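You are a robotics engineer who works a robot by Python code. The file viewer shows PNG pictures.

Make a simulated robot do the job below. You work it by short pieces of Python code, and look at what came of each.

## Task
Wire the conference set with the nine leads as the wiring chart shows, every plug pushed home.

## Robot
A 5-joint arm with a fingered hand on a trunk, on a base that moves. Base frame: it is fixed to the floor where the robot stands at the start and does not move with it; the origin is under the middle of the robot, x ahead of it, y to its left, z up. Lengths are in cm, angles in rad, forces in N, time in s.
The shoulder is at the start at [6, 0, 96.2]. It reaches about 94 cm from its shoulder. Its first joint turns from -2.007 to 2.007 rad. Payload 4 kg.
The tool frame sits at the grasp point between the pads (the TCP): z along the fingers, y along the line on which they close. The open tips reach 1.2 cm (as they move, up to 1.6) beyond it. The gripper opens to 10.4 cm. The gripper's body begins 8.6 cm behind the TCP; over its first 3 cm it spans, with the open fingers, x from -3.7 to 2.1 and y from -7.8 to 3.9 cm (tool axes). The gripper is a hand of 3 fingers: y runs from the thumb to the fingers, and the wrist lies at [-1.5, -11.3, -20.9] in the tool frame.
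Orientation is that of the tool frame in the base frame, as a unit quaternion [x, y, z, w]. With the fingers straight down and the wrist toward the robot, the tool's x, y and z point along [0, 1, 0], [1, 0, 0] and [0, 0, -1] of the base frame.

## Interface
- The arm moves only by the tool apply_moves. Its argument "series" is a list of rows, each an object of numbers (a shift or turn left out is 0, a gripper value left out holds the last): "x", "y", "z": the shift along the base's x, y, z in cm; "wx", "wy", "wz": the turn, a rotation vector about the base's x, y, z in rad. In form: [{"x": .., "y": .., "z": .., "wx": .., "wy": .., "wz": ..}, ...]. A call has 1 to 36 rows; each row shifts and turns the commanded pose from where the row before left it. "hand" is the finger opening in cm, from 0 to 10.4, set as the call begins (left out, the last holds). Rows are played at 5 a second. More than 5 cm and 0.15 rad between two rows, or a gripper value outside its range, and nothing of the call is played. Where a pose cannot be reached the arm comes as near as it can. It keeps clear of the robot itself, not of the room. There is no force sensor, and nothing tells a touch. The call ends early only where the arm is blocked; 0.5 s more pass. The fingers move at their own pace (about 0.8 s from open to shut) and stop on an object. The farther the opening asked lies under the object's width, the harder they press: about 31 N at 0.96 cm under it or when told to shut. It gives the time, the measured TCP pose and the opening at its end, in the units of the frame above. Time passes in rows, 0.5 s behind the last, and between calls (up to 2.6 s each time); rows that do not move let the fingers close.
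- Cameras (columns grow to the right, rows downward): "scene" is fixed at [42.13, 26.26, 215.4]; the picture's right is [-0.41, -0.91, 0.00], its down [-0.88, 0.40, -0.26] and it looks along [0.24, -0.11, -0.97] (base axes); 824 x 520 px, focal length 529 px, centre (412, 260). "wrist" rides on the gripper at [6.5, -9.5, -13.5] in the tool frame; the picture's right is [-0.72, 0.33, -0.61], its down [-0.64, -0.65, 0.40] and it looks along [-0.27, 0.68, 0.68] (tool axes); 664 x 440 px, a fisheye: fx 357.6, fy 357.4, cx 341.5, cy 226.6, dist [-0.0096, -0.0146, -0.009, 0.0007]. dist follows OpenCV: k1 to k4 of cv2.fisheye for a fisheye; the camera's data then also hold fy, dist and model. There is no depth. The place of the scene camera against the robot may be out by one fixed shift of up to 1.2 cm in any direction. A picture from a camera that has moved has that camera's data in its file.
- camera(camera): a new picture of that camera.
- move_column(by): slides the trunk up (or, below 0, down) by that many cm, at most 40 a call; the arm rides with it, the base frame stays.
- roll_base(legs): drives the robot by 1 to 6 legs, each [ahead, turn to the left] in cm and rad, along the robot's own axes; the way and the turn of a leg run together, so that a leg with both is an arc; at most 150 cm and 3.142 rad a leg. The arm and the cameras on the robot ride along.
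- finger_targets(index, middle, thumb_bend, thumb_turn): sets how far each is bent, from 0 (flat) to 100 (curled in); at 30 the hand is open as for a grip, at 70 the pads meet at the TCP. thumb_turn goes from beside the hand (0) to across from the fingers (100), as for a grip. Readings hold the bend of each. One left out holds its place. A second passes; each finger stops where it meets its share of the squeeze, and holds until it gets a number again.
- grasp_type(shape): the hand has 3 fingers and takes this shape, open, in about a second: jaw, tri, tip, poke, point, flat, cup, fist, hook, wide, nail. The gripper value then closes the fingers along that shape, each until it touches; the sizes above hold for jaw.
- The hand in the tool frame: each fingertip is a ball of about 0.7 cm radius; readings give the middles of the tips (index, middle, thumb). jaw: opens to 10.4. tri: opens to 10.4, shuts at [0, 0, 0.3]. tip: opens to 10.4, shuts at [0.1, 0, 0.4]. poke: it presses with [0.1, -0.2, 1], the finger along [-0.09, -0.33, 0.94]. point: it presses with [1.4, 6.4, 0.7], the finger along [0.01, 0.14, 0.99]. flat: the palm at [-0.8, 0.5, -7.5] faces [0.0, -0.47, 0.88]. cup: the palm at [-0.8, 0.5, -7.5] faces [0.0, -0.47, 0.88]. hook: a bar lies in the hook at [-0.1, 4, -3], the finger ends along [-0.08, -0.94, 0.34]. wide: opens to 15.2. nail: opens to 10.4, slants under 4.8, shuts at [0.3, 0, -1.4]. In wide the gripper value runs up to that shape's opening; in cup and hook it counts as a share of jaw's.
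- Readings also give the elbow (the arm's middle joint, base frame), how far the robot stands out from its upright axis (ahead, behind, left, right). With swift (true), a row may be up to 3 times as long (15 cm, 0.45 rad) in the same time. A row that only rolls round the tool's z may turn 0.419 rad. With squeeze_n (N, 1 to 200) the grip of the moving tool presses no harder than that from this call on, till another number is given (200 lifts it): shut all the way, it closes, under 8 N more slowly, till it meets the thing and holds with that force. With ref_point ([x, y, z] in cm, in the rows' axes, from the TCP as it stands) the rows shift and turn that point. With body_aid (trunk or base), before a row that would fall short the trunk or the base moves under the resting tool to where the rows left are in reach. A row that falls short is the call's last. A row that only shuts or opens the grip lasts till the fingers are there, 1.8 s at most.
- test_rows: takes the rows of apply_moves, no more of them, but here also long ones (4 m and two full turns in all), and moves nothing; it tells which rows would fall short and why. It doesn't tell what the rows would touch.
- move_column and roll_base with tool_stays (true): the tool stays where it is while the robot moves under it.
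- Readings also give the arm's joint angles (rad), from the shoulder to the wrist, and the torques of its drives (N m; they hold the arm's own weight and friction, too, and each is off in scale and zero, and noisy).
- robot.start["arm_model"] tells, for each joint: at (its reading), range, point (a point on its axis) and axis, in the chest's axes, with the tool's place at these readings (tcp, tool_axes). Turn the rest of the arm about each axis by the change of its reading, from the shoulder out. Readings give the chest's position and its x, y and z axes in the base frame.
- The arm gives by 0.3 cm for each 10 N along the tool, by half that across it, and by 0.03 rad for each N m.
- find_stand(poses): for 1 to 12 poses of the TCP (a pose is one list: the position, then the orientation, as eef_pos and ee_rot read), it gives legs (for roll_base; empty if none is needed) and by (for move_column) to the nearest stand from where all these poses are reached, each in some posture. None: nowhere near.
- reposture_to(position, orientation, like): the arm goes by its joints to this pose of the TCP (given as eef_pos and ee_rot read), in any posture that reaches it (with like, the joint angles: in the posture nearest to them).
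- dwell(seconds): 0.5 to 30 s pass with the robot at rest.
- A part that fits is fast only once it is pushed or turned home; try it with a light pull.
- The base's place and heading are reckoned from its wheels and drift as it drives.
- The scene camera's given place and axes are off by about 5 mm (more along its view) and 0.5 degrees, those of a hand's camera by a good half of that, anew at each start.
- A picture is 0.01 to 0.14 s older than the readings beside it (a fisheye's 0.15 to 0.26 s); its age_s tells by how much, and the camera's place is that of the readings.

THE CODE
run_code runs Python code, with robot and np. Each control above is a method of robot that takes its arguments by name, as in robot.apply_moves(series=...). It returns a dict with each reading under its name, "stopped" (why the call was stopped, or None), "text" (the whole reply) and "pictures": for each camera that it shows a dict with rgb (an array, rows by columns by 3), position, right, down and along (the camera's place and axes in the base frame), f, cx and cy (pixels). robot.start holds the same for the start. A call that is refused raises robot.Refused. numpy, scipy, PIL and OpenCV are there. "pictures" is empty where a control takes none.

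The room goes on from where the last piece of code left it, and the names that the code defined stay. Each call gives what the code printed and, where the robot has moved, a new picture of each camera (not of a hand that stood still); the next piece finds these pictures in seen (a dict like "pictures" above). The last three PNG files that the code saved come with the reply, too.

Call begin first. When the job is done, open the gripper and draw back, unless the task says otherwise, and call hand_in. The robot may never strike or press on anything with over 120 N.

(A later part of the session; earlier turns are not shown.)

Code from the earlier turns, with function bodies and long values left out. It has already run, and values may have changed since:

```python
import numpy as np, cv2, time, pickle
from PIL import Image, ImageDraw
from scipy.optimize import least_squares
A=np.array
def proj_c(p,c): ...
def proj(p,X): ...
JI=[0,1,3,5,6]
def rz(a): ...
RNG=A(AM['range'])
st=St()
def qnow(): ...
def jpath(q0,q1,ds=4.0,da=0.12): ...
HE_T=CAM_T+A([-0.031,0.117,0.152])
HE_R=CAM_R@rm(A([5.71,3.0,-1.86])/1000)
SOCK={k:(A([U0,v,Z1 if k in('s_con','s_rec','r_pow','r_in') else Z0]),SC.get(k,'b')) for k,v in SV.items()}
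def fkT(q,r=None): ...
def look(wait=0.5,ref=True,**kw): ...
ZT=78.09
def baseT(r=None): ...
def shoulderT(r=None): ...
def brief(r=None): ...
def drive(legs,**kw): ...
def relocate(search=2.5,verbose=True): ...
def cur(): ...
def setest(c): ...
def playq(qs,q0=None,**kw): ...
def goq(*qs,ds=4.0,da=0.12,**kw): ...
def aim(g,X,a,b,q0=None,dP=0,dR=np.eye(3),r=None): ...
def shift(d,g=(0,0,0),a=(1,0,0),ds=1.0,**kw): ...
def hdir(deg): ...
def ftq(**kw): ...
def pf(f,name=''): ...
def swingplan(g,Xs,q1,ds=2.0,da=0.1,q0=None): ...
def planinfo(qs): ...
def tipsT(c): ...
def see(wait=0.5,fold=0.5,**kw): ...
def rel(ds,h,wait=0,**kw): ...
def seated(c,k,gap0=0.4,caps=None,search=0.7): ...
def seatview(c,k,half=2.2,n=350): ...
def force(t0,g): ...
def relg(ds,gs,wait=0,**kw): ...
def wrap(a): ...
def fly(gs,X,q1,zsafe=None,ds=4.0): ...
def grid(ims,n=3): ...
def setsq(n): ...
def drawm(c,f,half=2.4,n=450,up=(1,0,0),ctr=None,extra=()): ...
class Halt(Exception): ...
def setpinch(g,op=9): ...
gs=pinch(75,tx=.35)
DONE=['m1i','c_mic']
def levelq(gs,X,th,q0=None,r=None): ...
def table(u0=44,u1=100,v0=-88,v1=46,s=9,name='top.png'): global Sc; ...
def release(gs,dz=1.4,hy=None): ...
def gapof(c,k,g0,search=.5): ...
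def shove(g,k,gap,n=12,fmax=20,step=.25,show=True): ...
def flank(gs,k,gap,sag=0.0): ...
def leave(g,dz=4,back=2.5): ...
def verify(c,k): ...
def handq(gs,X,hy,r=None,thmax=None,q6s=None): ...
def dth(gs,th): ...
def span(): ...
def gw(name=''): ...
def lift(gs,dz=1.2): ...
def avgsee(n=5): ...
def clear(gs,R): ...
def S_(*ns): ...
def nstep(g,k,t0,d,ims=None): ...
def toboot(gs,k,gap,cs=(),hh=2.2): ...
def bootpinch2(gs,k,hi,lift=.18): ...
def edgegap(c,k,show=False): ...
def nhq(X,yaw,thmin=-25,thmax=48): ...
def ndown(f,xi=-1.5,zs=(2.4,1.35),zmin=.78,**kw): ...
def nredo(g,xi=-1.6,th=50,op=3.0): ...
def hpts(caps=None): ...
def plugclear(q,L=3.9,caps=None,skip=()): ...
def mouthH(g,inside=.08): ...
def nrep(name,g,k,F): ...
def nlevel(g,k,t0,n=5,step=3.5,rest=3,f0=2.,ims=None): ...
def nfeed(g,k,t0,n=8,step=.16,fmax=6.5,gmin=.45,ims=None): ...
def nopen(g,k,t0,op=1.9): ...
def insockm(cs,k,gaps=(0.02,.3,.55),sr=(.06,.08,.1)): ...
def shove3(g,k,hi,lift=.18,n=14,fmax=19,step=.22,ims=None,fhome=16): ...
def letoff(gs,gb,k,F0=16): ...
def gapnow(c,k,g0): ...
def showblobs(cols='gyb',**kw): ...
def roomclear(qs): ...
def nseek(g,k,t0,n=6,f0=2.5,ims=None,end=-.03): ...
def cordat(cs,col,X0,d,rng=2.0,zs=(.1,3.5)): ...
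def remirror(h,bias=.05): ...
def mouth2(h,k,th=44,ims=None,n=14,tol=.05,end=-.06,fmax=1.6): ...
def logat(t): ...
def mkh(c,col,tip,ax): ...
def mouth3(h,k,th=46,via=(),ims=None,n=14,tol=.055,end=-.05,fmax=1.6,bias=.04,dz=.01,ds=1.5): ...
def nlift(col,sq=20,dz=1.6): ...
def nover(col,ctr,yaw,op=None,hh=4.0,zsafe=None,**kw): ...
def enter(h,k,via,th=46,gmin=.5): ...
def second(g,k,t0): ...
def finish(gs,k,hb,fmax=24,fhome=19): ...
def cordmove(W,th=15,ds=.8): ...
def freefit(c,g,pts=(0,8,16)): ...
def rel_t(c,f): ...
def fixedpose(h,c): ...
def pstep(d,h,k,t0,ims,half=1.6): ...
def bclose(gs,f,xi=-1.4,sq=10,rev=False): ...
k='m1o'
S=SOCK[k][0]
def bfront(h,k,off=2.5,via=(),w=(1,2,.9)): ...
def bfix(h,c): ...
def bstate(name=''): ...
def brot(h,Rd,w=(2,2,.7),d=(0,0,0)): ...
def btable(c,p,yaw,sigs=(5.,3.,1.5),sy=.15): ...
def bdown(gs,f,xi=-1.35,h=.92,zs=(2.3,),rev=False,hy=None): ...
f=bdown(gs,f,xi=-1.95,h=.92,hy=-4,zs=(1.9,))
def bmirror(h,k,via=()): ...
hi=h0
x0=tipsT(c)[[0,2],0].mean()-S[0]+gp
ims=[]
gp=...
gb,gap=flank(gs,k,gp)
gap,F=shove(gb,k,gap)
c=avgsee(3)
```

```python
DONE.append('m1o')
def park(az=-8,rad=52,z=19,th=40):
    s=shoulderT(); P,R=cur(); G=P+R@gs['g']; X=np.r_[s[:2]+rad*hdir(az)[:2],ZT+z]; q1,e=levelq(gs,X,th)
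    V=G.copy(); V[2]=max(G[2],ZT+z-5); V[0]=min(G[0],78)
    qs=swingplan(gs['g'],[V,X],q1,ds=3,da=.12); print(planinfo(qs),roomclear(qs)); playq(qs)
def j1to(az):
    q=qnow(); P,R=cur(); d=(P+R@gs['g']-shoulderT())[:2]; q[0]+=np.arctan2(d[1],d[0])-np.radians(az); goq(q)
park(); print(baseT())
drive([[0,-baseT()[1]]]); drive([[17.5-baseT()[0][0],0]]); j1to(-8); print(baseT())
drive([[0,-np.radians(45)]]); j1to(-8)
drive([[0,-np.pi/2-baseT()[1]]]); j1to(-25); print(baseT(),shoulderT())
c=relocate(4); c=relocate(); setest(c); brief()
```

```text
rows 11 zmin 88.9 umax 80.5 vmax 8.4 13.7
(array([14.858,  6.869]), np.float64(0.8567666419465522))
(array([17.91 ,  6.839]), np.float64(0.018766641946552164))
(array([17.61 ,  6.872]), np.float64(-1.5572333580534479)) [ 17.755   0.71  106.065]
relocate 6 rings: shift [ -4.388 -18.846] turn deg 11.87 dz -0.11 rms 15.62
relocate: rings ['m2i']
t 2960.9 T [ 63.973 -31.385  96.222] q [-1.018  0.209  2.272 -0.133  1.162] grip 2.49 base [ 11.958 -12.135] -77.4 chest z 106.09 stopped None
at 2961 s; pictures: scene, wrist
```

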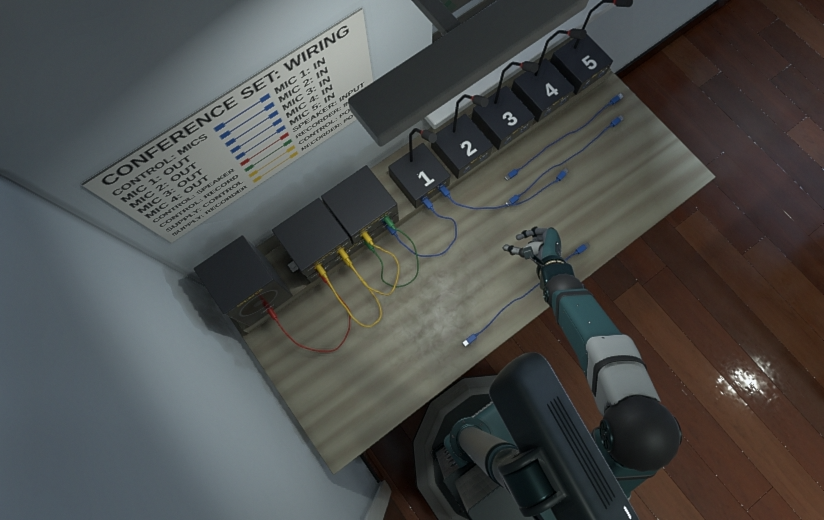

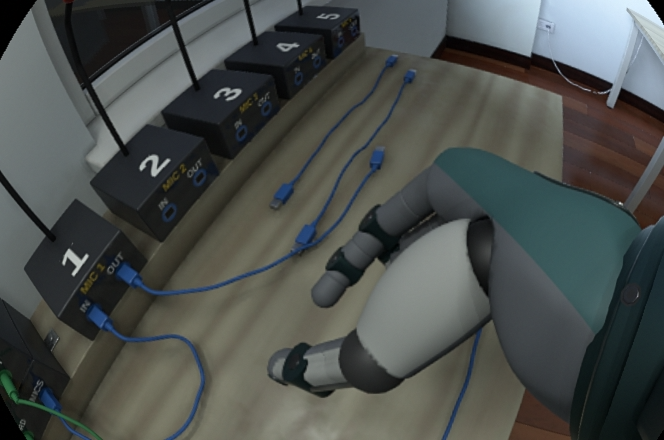

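```python
piv=A([17.755,0.71,106.065]); Z=rz(np.radians(11.87))
st.GR=Z.T@st.GR; st.Gt=piv+Z.T@(st.Gt-piv-A([-4.388,-18.846,0])); print(baseT(),shoulderT())
c=look(ref=False); im=Image.fromarray(c['rgb']).resize((1328,880)); d=ImageDraw.Draw(im)
for kk,(s,_) in SOCK.items():
    if (s-c['position'])@c['along']>0:
        u=proj(c,s)*2; d.ellipse([u[0]-4,u[1]-4,u[0]+4,u[1]+4],outline=(255,0,255)); d.text((u[0]+6,u[1]),kk,fill=(255,0,255))
im.save('a.png'); S_('rings','ringdet','refine')
```

```text
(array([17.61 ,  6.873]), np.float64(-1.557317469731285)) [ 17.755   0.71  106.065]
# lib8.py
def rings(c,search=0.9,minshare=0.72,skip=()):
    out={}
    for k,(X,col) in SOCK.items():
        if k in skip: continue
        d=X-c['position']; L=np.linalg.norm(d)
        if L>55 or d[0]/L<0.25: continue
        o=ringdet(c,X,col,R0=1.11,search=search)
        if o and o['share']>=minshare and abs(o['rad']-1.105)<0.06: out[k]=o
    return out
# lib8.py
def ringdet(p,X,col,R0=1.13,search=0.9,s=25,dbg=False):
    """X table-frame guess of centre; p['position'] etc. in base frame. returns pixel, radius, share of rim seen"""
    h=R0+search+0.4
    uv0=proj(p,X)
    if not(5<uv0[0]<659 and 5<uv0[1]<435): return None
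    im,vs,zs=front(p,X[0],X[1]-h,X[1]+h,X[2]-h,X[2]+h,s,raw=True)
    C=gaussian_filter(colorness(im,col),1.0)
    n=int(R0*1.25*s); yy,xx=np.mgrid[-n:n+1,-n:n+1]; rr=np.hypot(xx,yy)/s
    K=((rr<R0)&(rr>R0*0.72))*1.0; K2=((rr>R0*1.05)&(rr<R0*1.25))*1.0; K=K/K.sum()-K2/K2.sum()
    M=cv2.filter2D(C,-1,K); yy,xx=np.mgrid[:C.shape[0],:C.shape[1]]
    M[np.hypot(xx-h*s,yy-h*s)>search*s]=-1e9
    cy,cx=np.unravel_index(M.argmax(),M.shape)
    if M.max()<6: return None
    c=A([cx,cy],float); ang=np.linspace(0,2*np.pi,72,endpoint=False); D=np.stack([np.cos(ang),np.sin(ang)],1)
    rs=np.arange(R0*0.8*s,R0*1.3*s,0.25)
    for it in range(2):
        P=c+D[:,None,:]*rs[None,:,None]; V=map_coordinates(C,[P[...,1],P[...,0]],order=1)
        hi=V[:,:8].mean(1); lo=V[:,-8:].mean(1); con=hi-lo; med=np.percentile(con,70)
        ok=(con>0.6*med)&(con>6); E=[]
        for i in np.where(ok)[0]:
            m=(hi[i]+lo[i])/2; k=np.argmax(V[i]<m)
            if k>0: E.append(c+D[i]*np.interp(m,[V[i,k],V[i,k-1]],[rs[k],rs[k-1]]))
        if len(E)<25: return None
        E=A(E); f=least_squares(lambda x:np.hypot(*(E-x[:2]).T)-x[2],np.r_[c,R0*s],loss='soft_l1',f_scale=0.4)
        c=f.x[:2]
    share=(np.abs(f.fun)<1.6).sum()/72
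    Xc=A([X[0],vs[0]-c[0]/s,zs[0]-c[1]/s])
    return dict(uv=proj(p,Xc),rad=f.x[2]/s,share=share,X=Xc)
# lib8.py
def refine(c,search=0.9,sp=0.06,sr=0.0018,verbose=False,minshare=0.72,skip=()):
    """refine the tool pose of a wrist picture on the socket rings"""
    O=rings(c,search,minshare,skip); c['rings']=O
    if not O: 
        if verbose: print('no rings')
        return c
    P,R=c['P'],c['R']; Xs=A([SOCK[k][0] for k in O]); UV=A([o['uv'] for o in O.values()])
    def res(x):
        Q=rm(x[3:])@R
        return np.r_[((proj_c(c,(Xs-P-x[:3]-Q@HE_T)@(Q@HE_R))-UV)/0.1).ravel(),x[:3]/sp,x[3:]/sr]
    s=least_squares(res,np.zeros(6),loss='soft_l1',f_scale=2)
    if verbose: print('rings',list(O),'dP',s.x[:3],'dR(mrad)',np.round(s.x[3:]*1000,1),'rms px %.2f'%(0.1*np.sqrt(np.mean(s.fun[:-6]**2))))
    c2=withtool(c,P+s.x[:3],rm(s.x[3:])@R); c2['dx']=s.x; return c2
at 2961 s; pictures: scene, wrist, a.png
```

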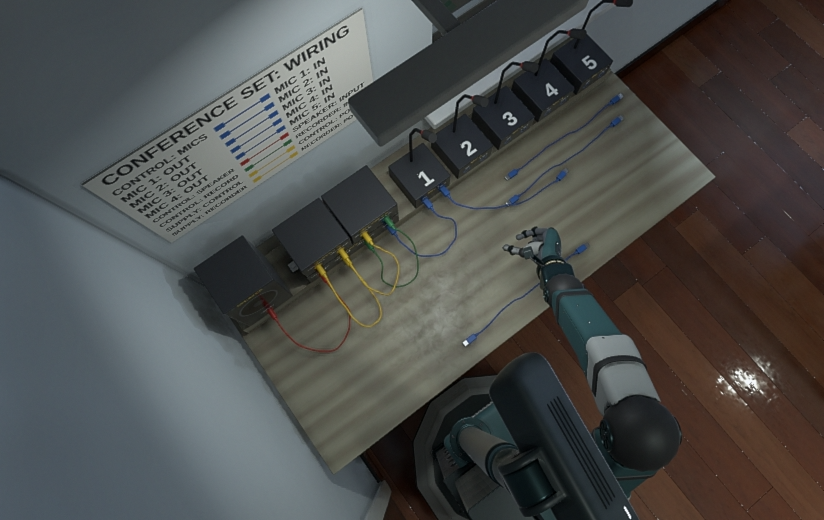

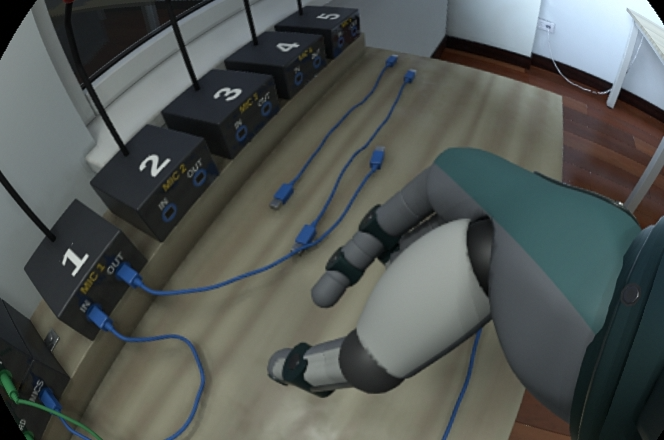

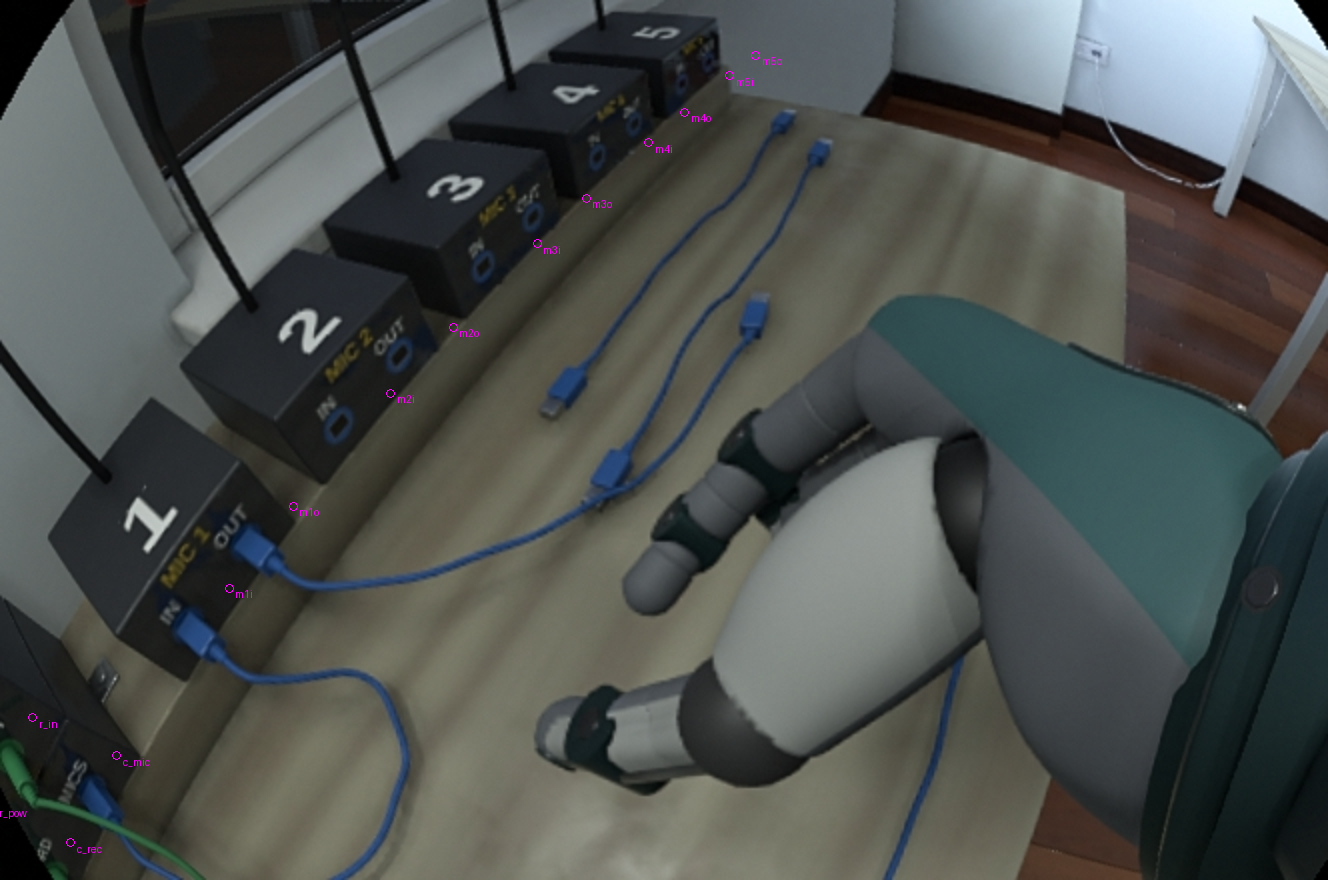

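```python
def relocate_by(c,O):
    P,R=c['P'],c['R']; Xs=A([SOCK[k][0] for k in O]); UV=A(list(O.values()),float); piv=shoulderT()
    def res(x):
        Z=rz(x[2]); Q=Z@R; Pp=piv+Z@(P-piv)+np.r_[x[:2],0]
        return np.r_[(proj_c(c,(Xs-Pp-Q@HE_T)@(Q@HE_R))-UV).ravel(),x[:2]/5]
    s=least_squares(res,np.zeros(3)); x=s.x; Z=rz(x[2]); st.GR=Z@st.GR; st.Gt=piv+Z@(st.Gt-piv)+np.r_[x[:2],0]; print(x[:2],np.degrees(x[2]),np.round(s.fun,1))
relocate_by(c,{kk:A(v)/2-.25 for kk,v in dict(m2i=(338,427),m2o=(399,356),m3i=(483,266),m3o=(533,216),m4i=(597,157),m4o=(634,122)).items()})
c=relocate(1.2); c=relocate(1.); setest(c); brief(); print(shoulderT())
```

```text
[-0.274 -0.133] -2.454586627984052 [ 0.3 -0.7  0.1 -0.2 -0.   0.3 -0.2  0.7 -0.   0.  -0.1  1.1 -0.1 -0. ]
relocate 7 rings: shift [-0.102 -0.031] turn deg 0.05 dz 0.04 rms 0.07
relocate 6 rings: shift [0.053 0.058] turn deg -0.05 dz 0.02 rms 0.11
t 2962.5 T [ 63.187 -24.753  96.222] q [-1.018  0.209  2.272 -0.133  1.162] grip 2.49 base [17.551  6.767] -91.7 chest z 106.09 stopped None
[ 17.432   0.604 106.065]
at 2962 s; pictures: scene, wrist
```

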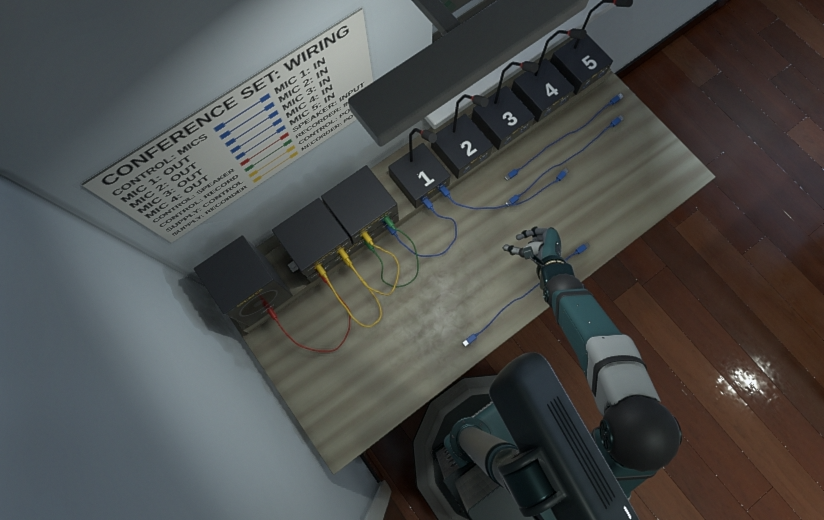

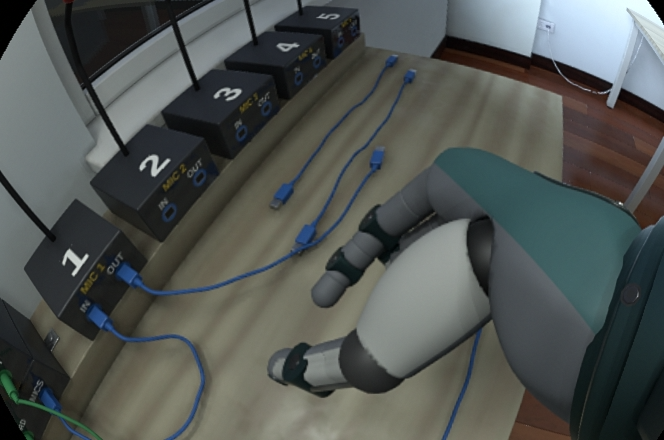

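```python
def stand(k,az=27.3):
    """drive along the table till the arm's plane suits socket k"""
    s=shoulderT(); v=SOCK[k][0][1]+(84.5-s[0])*np.tan(np.radians(az)); return goto_v(v)
def goto_v(v):
    s=shoulderT(); b,hd=baseT(); d=s[1]-v; want=np.radians(-90)+(np.clip((17.6-b[0])/d,-.06,.06) if abs(d)>6 else 0)
    if abs(want-hd)>.012: drive([[0,want-hd]])
    drive([[shoulderT()[1]-v,0]]); G=(st.GR.copy(),st.Gt.copy()); c=relocate(1.8)
    if np.linalg.norm(st.Gt-G[1])>3.5 or len(c.get('rings',()))<2: st.GR,st.Gt=G; raise Halt('relocate')
    c=relocate(1.); setest(c); print('base',np.round(baseT()[0],1),round(np.degrees(baseT()[1]),1),'J1',np.round(shoulderT(),1)); return c
c=stand('m2i')
def bover(gs,ctr,yaw,rev=False,hh=4.2,zsafe=None,back=1.5,side=1.2,hy=None):
    hy=yaw+180*rev if hy is None else hy; X=np.r_[A(ctr,float)[:2],ZT+hh]; q1,e,th,y2=handq(gs,X,hy); print('over: q',q1[JI],'lean %.1f mismatch %.1f'%(th,wrap(y2-hy)))
    if e>0.05: raise Halt('no pick pose')
    X=X+hdir(y2+90)*side-hdir(y2)*back; fly(gs,X,q1,zsafe); c=see()
    f=btable(c,np.r_[A(ctr,float)[:2],0]+hdir(yaw)*1.3,yaw,sigs=(8.,5.,3.,1.5),sy=.2); pf(f); f['c']=c; return f
setpinch(gs,10); f=bover(gs,(72.3,-51.5),-80); drawm(f['c'],f).save('fit.png')
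```

```text
relocate 7 rings: shift [0.032 0.081] turn deg -0.04 dz -0.04 rms 0.09
relocate 6 rings: shift [-0.032 -0.027] turn deg 0.03 dz -0.03 rms 0.12
base [17.6 10.8] -89.9 J1 [ 17.6   4.8 106.1]
over: q [-0.718  1.485  0.215  1.337  1.97 ] lean 5.7 mismatch 12.0
Traceback (most recent call last):
  File "code461", line 16, in <module>
    setpinch(gs,10); f=bover(gs,(72.3,-51.5),-80); drawm(f['c'],f).save('fit.png')
                       ~~~~~^^^^^^^^^^^^^^^^^^^^^
  File "code461", line 13, in bover
    if e>0.05: raise Halt('no pick pose')
               ^^^^^^^^^^^^^^^^^^^^^^^^^^
Halt: no pick pose
at 2967 s; pictures: scene, wrist
```

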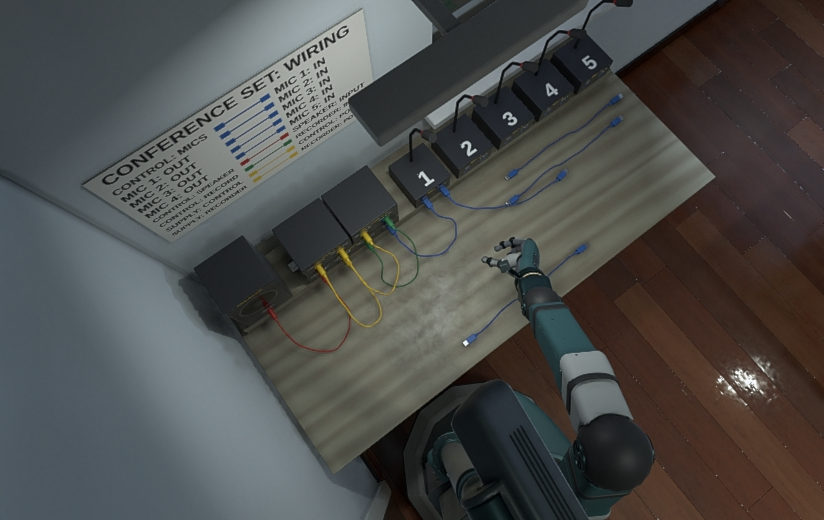

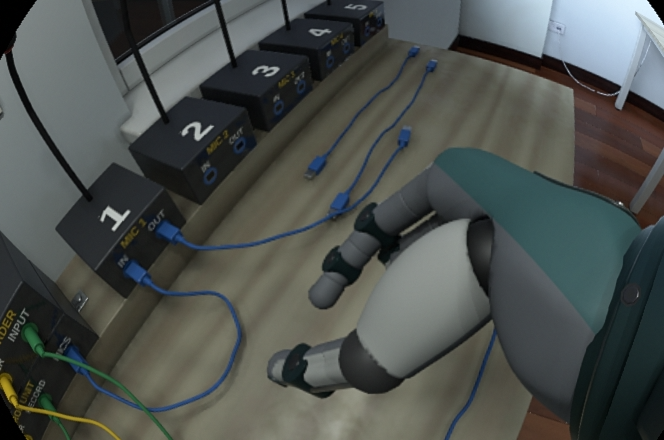

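```python
for v in (-8,-12,-16,-20,-25):
    X=A([72.3,-51.5+(4.8-v),ZT+1]); q,e,th,y2=handq(gs,X,-80); print(v,q[JI],'e %.2f th %.1f hy %.0f'%(e,th,y2))
S_('arcplan','seedq','solveq'); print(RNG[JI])
```

```text
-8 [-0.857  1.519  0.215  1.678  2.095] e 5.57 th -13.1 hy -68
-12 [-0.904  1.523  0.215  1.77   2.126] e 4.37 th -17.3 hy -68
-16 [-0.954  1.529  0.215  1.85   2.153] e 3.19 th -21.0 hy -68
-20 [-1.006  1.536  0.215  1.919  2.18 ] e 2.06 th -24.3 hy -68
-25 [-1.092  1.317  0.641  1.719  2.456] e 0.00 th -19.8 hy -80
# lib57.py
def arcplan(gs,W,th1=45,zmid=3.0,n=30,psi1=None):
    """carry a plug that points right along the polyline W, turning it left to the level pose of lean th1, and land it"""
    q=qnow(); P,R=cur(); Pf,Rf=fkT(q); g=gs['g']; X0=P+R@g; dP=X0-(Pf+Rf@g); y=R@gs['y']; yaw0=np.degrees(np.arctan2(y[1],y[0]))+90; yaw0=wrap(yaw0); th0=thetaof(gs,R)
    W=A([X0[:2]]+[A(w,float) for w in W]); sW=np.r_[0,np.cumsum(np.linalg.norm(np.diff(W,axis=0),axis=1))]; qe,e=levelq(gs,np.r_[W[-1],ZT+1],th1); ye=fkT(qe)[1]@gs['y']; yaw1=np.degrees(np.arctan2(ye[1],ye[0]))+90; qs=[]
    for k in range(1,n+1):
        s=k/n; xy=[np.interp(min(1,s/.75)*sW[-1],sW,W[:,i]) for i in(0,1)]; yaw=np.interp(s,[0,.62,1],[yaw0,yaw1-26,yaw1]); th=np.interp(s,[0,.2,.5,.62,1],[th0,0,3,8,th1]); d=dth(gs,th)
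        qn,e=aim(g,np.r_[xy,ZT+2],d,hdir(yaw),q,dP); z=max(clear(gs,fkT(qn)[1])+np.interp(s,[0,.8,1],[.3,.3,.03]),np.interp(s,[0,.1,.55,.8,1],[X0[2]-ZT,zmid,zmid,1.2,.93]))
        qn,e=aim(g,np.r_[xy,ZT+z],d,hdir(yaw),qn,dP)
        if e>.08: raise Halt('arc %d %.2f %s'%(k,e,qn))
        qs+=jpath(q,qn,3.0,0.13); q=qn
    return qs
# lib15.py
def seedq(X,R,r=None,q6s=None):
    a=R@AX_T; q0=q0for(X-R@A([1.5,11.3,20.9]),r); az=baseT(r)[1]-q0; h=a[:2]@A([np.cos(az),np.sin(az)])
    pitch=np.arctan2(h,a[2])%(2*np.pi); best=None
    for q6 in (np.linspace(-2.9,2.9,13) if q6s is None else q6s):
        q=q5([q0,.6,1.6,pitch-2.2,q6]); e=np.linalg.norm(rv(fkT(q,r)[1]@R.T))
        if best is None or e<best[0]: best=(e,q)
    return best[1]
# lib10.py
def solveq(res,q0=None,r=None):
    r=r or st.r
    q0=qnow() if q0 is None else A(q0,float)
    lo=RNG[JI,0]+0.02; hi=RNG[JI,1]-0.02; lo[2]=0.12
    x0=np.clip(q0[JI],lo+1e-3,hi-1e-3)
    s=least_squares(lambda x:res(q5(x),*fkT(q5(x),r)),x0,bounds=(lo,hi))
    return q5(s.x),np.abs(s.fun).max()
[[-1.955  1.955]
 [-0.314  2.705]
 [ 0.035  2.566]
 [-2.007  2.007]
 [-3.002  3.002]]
at 2967 s; pictures: none, as the robot has not moved
```

```python
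def wplan(gs,W,ds=1.0,da=5):
    """W: (u,v,height,heading,lean) waypoints of the grip point; the tilt of the pinch is left free"""
    q=qnow(); P,R=cur(); Pf,Rf=fkT(q); g=gs['g']; X0=P+R@g; dP=X0-(Pf+Rf@g); y=Rf@gs['y']
    ths=np.arange(-60,61,.5); th0=ths[np.argmin([abs((Rf@dth(gs,t))[2]) for t in ths])]; b=Rf@dth(gs,th0); a=A([*X0[:2],X0[2]-ZT,np.degrees(np.arctan2(b[1],b[0])),th0]); qs=[]; info=[np.round(a,1).tolist()]
    for w in W:
        w=A(w,float); n=int(max(1,np.ceil(np.linalg.norm(w[:3]-a[:3])/ds),np.ceil(np.abs(w[3:]-a[3:]).max()/da)))
        for k in range(1,n+1):
            x=a+(w-a)*k/n; z=x[2]; qn=q
            for _ in range(2):
                qn,e=aim(g,np.r_[x[:2],ZT+z],dth(gs,x[4]),hdir(x[3]),qn,dP); z=max(x[2],clear(gs,fkT(qn)[1])+.05)
            if e>.08: raise Halt('wplan %s %.2f %s'%(np.round(x,1),e,qn[JI]))
            qs+=jpath(q,qn,3.0,0.13); q=qn
        a=w; info.append('z %.2f tilt %.0f'%(z,np.degrees(np.arcsin((fkT(q)[1]@gs['y'])[2]))))
    print(info,planinfo(qs),'room',roomclear(qs),plugclear(q)); return qs
c=goto_v(-28)
f=bover(gs,(72.3,-51.5),-80); drawm(f['c'],f).save('fit.png')
```

```text
relocate 8 rings: shift [0.055 0.17 ] turn deg 0.14 dz -0.02 rms 0.06
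relocate 8 rings: shift [0.027 0.025] turn deg -0.01 dz -0.02 rms 0.05
base [ 17.8 -22. ] -89.8 J1 [ 17.6 -28.2 106.1]
over: q [-1.144  1.151  0.871  1.634  2.519] lean -17.6 mismatch 0.0
 front [ 72.562 -53.006  78.693] ypr [-79.    0.4  -0.4] n 2487 cost 0.55 sd [0.002 0.003 0.002] [0.2 0.2 0.1]
at 2975 s; pictures: scene, wrist, fit.png
```

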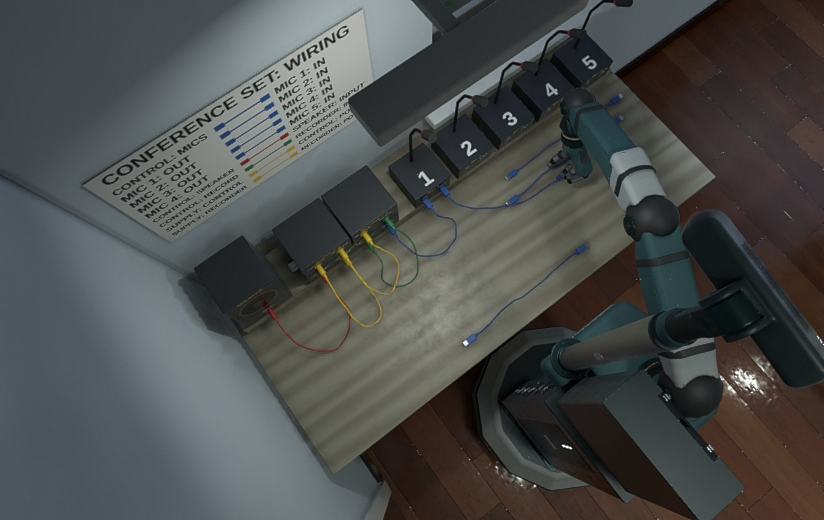

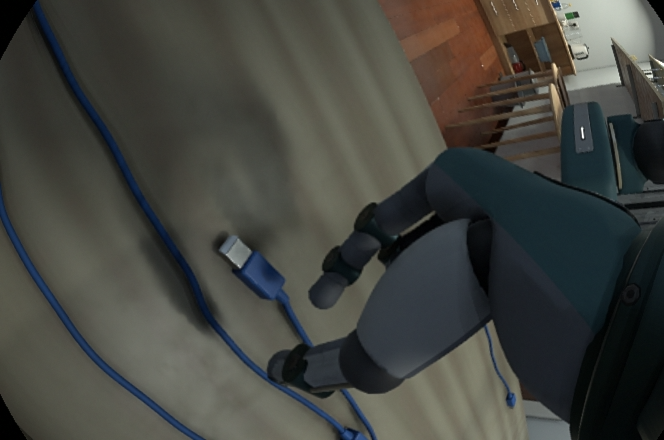

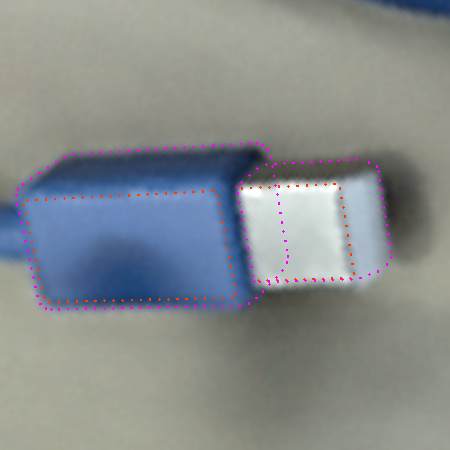

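```python
print(roomclear([qnow()]),cur()[0]-cur()[1]@A([1.5,11.3,20.9]))
ftq(thumb_bend=gs['tb']-7); f=bdown(gs,f,xi=-1.5,h=.95); h=bclose(gs,f,xi=-1.5)
qs=wplan(gs,[(72,-51,3,-78,-15),(70,-47,3.5,-50,-5),(70,-41,3.5,-20,0),(72,-34,3.5,-5,3),(77,-31,3,-3,5),(80.5,-30.3,2.4,-5,8)])
```

```text
7.9 [ 78.838 -53.631 104.496]
down: yaw -79.1 mismatch 0.0 lean -18.5 I,T [[-1.47, -1.57, 0.4], [-1.34, 1.86, 0.71]] F [-0.3 -0.3  0.2] cost 0.37
closed width 1.12 bend [74.0, 100.0, 60.0, 100.0] [ 0.4  -0.32 -0.3 ] [ 0.21 -2.78  0.44] span 2.58
  held: tip [ 3.058 -1.899 -0.252] axis [ 0.931 -0.202 -0.303] theta -23.2 side 22.5 ypr [-73.5   2.6   0.5] cost 0.47 I,M,T [[-1.47, -1.19, 0.65], [-0.94, -1.97, 6.3], [-1.38, 1.38, 0.5]]
[[72.2, -51.5, 1.0, -78.9, -18.5], 'z 3.00 tilt -5', 'z 3.50 tilt -22', 'z 3.50 tilt -24', 'z 3.50 tilt -24', 'z 3.00 tilt -24', 'z 2.40 tilt -24'] rows 33 zmin 77.6 umax 86.7 vmax -26.5 room 5.8 ((8.3, 'm1o'), 'panel 6.46')
at 2983 s; pictures: scene, wrist
```

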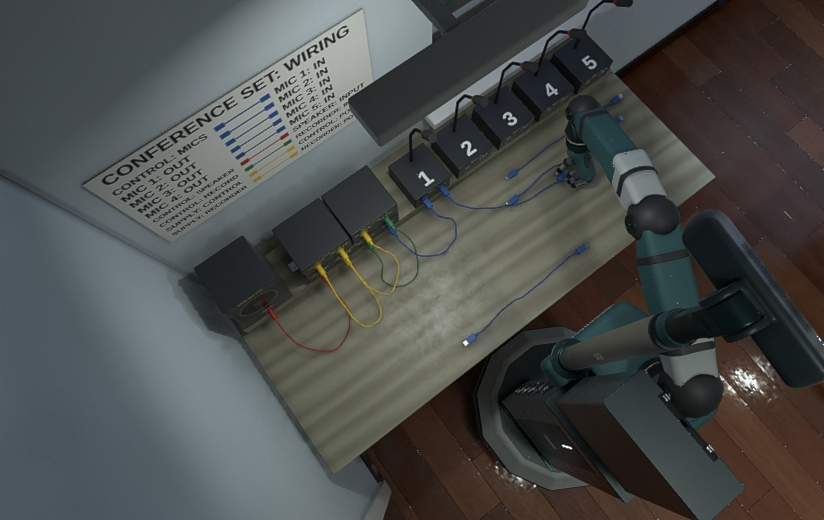

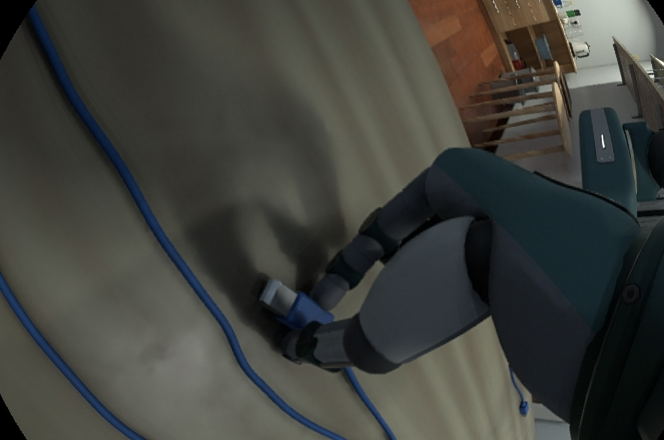

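```python
playq(qs[:3]); c=see(); gw('up')
if span()<2: raise Halt('lost')
playq(qs[3:18]); c=see(); gw('mid'); im=Image.fromarray(c['rgb'])
if span()<2: raise Halt('lost')
playq(qs[18:]); c=see(); gw('end'); table(55,92,-66,-10,s=16); im.save('a.png')
```

```text
up width 1.15 bend [74.0, 100.0, 60.0, 99.0] [ 0.34 -0.31 -0.25] [ 0.3  -2.87  0.46] span 2.66
mid width 1.15 bend [74.0, 100.0, 60.0, 99.0] [ 0.34 -0.31 -0.25] [ 0.3  -2.87  0.46] span 2.66
end width 1.15 bend [74.0, 100.0, 60.0, 99.0] [ 0.34 -0.31 -0.25] [ 0.3  -2.87  0.46] span 2.66
at 2992 s; pictures: scene, wrist, top.png, a.png
```

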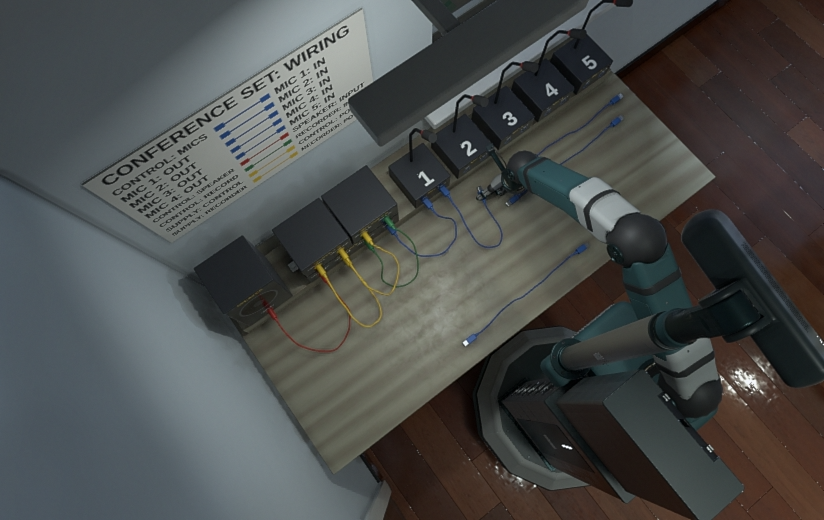

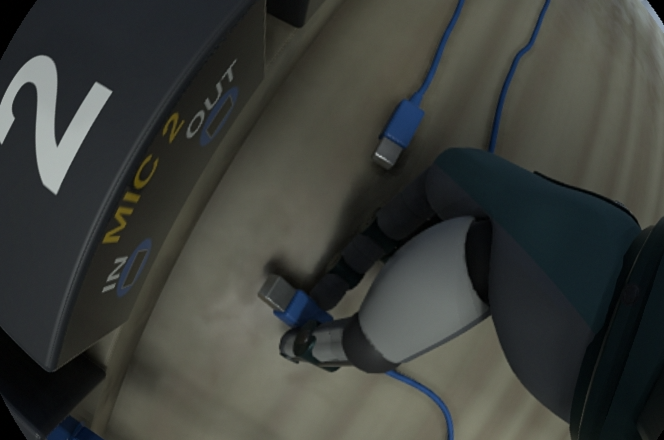

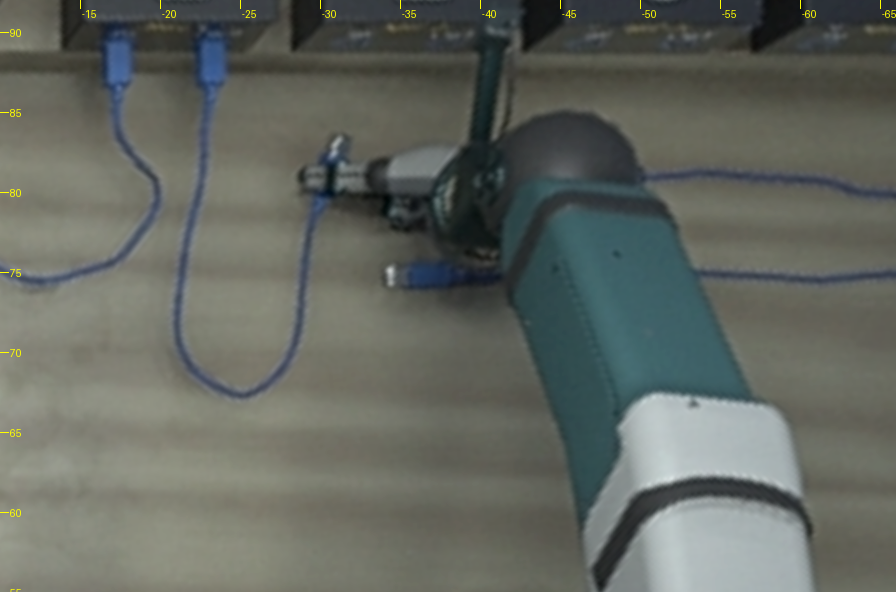

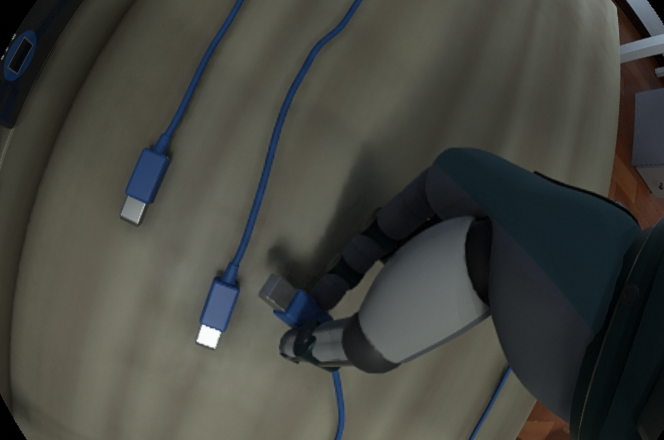

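```python
t0=tq(); playq(wplan(gs,[(80.8,-30.2,1.45,-3,3)],ds=.4)); c=see(); gw('down'); print(np.round(force(t0,gs['g']),1),tipsT(c)[[0,2],2]-ZT)
setsq(200); ftq(thumb_bend=gs['tb']-8); shift([0,-.3,.8],g=gs['g'],a=dth(gs,3),ds=.5); shift([-1,-.3,3],g=gs['g'],a=dth(gs,3),ds=1); shift([-4,0,2],g=gs['g'],a=dth(gs,3),ds=2); c=see()
f=btable(c,[82.2,-30.3,0],-5,sigs=(8.,5.,3.,1.5),sy=.25); pf(f); drawm(c,f).save('fit.png'); table(55,92,-66,-10,s=16); fR=f
```

```text
[[80.6, -30.3, 2.5, -4.9, 8.0], 'z 1.69 tilt -24'] rows 3 zmin 77.0 umax 88.3 vmax -26.4 room 4.8 ((8.24, 'm1o'), 'panel 5.77')
down width 1.16 bend [74.0, 100.0, 60.0, 99.0] [ 0.34 -0.31 -0.25] [ 0.3  -2.87  0.46] span 2.66
[-0.8  0.   0.8] [1.067 2.04 ]
 front [ 82.061 -29.625  78.694] ypr [ 4.7 -0.2 -0.2] n 1785 cost 0.32 sd [0.002 0.002 0.002] [0.2 0.2 0.1]
at 2999 s; pictures: scene, wrist, fit.png, top.png
```

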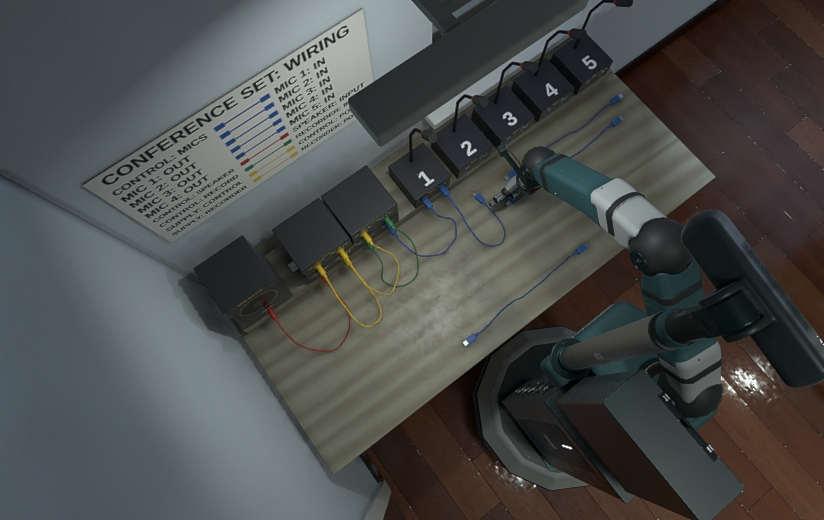

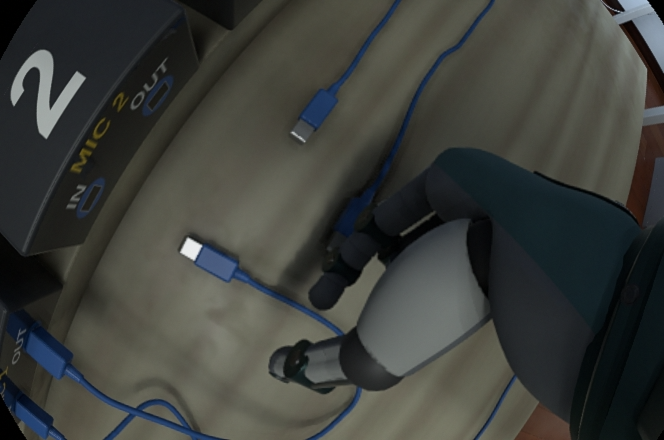

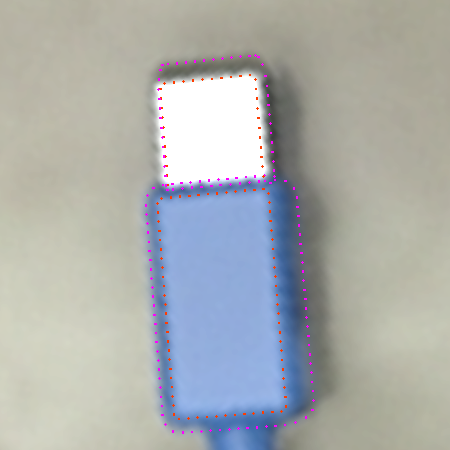

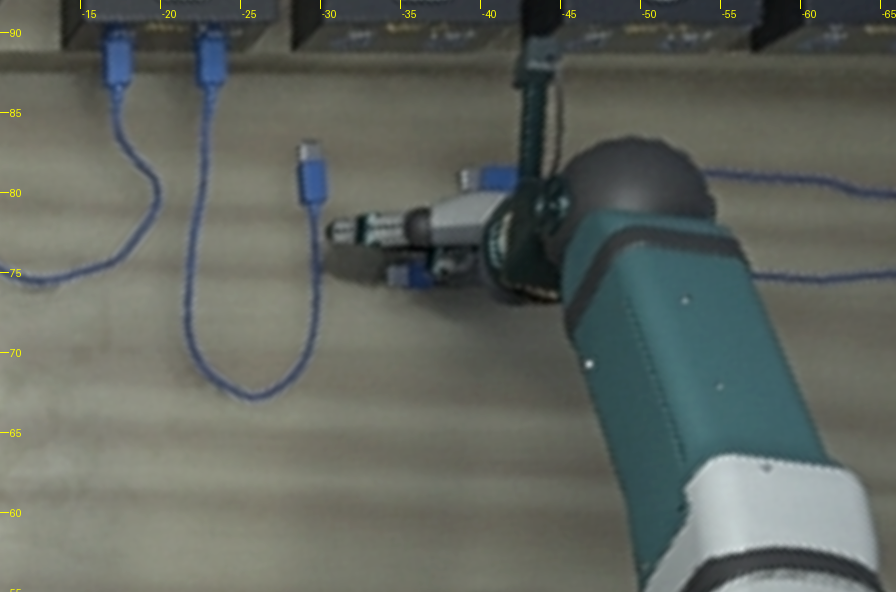

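```python
setpinch(gs,9); f=bover(gs,(74.8,-36.8),90,zsafe=ZT+7); f=bdown(gs,f,xi=-1.4,h=.95); h=bclose(gs,f,xi=-1.4); c=lift(gs,1.2)
qs=wplan(gs,[(68,-39,3,92,-8),(60,-45,3,90,-12),(56.5,-51,2,88,-15)]); playq(qs); c=see(); gw(); table(46,92,-88,-14,s=14)
```

```text
over: q [-1.398  0.758  1.63   0.328 -0.145] lean -4.4 mismatch 0.0
 front [ 74.864 -35.502  78.693] ypr [91.9 -0.2 -0.2] n 2450 cost 0.20 sd [0.003 0.004 0.002] [0.2 0.2 0.1]
down: yaw 92.3 mismatch -0.1 lean -5.3 I,T [[-1.29, -1.73, 0.51], [-1.22, 2.08, 0.59]] F [-0.2  0.   0.1] cost 0.38
closed width 1.05 bend [74.0, 100.0, 68.0, 100.0] [ 0.41 -0.23 -0.29] [-0.05 -2.63  0.56] span 2.59
  held: tip [ 3.09  -1.721  0.377] axis [ 0.987 -0.163  0.009] theta -5.7 side 22.6 ypr [99.2 -2.6 -0.6] cost 0.38 I,M,T [[-1.59, -1.16, 0.37], [-2.87, -1.79, 5.95], [-1.64, 1.42, 0.14]]
lifted width 1.04 bend [74.0, 100.0, 68.0, 100.0] [ 0.41 -0.23 -0.29] [ 0.17 -2.61  0.47] span 2.51
[[74.9, -37.0, 2.2, 91.9, -5.5], 'z 3.00 tilt 5', 'z 3.00 tilt 5', 'z 2.00 tilt 3'] rows 26 zmin 78.6 umax 81.2 vmax -27.6 room 6.1 ((33.67, 'm1o'), 'panel 23.79')
 width 1.04 bend [74.0, 100.0, 68.0, 100.0] [ 0.41 -0.23 -0.29] [ 0.17 -2.61  0.47] span 2.51
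at 3019 s; pictures: scene, wrist, top.png
```

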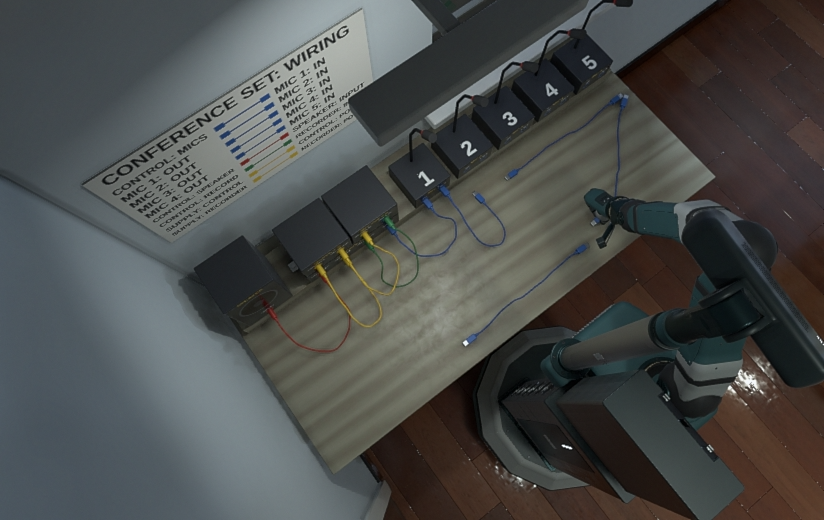

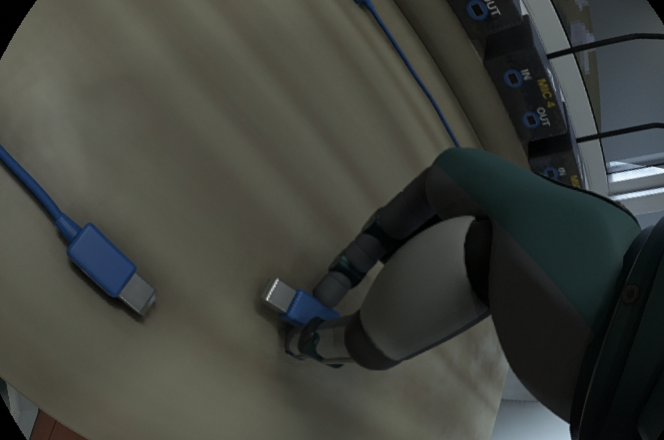

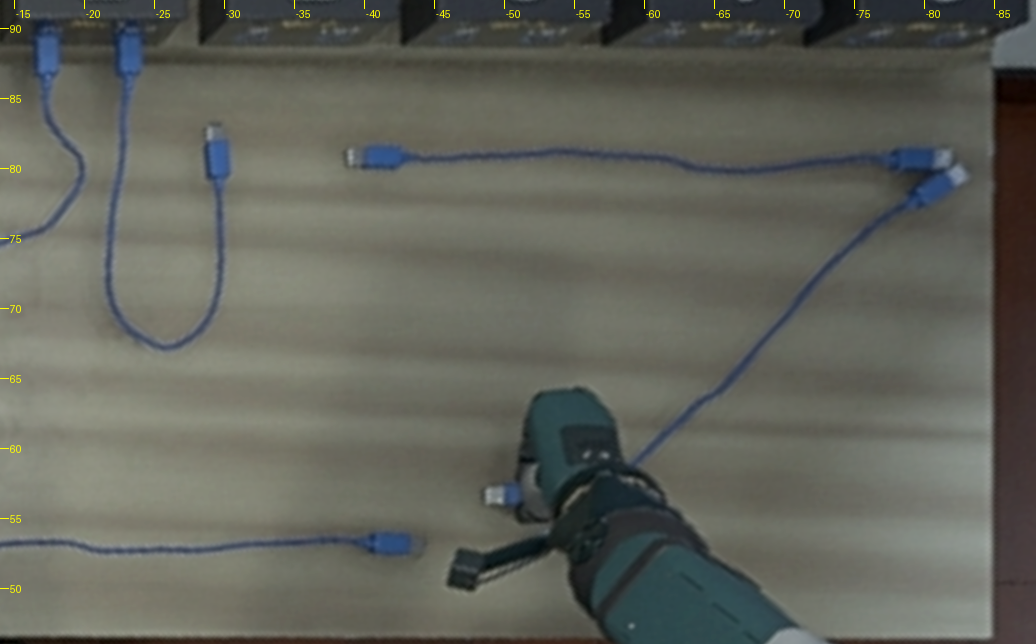

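```python
qs=wplan(gs,[(54,-48.5,2,90,-12),(52,-49.5,1.8,90,-10),(52.3,-49.8,1.05,90,-7)],ds=.7); playq(qs); c=see(); gw()
release(gs); shift([3,0,3],g=gs['g'],a=gs['y'],ds=1.5); park(az=-20); table(46,92,-88,-14,s=14)
```

```text
[[56.4, -51.0, 2.0, 88.6, -15.5], 'z 2.00 tilt -3', 'z 1.80 tilt -9', 'z 1.19 tilt -13'] rows 11 zmin 77.1 umax 63.3 vmax -37.3 room 23.4 ((34.79, 'm1o'), 'panel 26.47')
 width 1.04 bend [74.0, 100.0, 68.0, 100.0] [ 0.41 -0.23 -0.29] [ 0.17 -2.61  0.47] span 2.51
rows 15 zmin 83.0 umax 68.0 vmax -39.5 22.6
at 3031 s; pictures: scene, wrist, top.png
```

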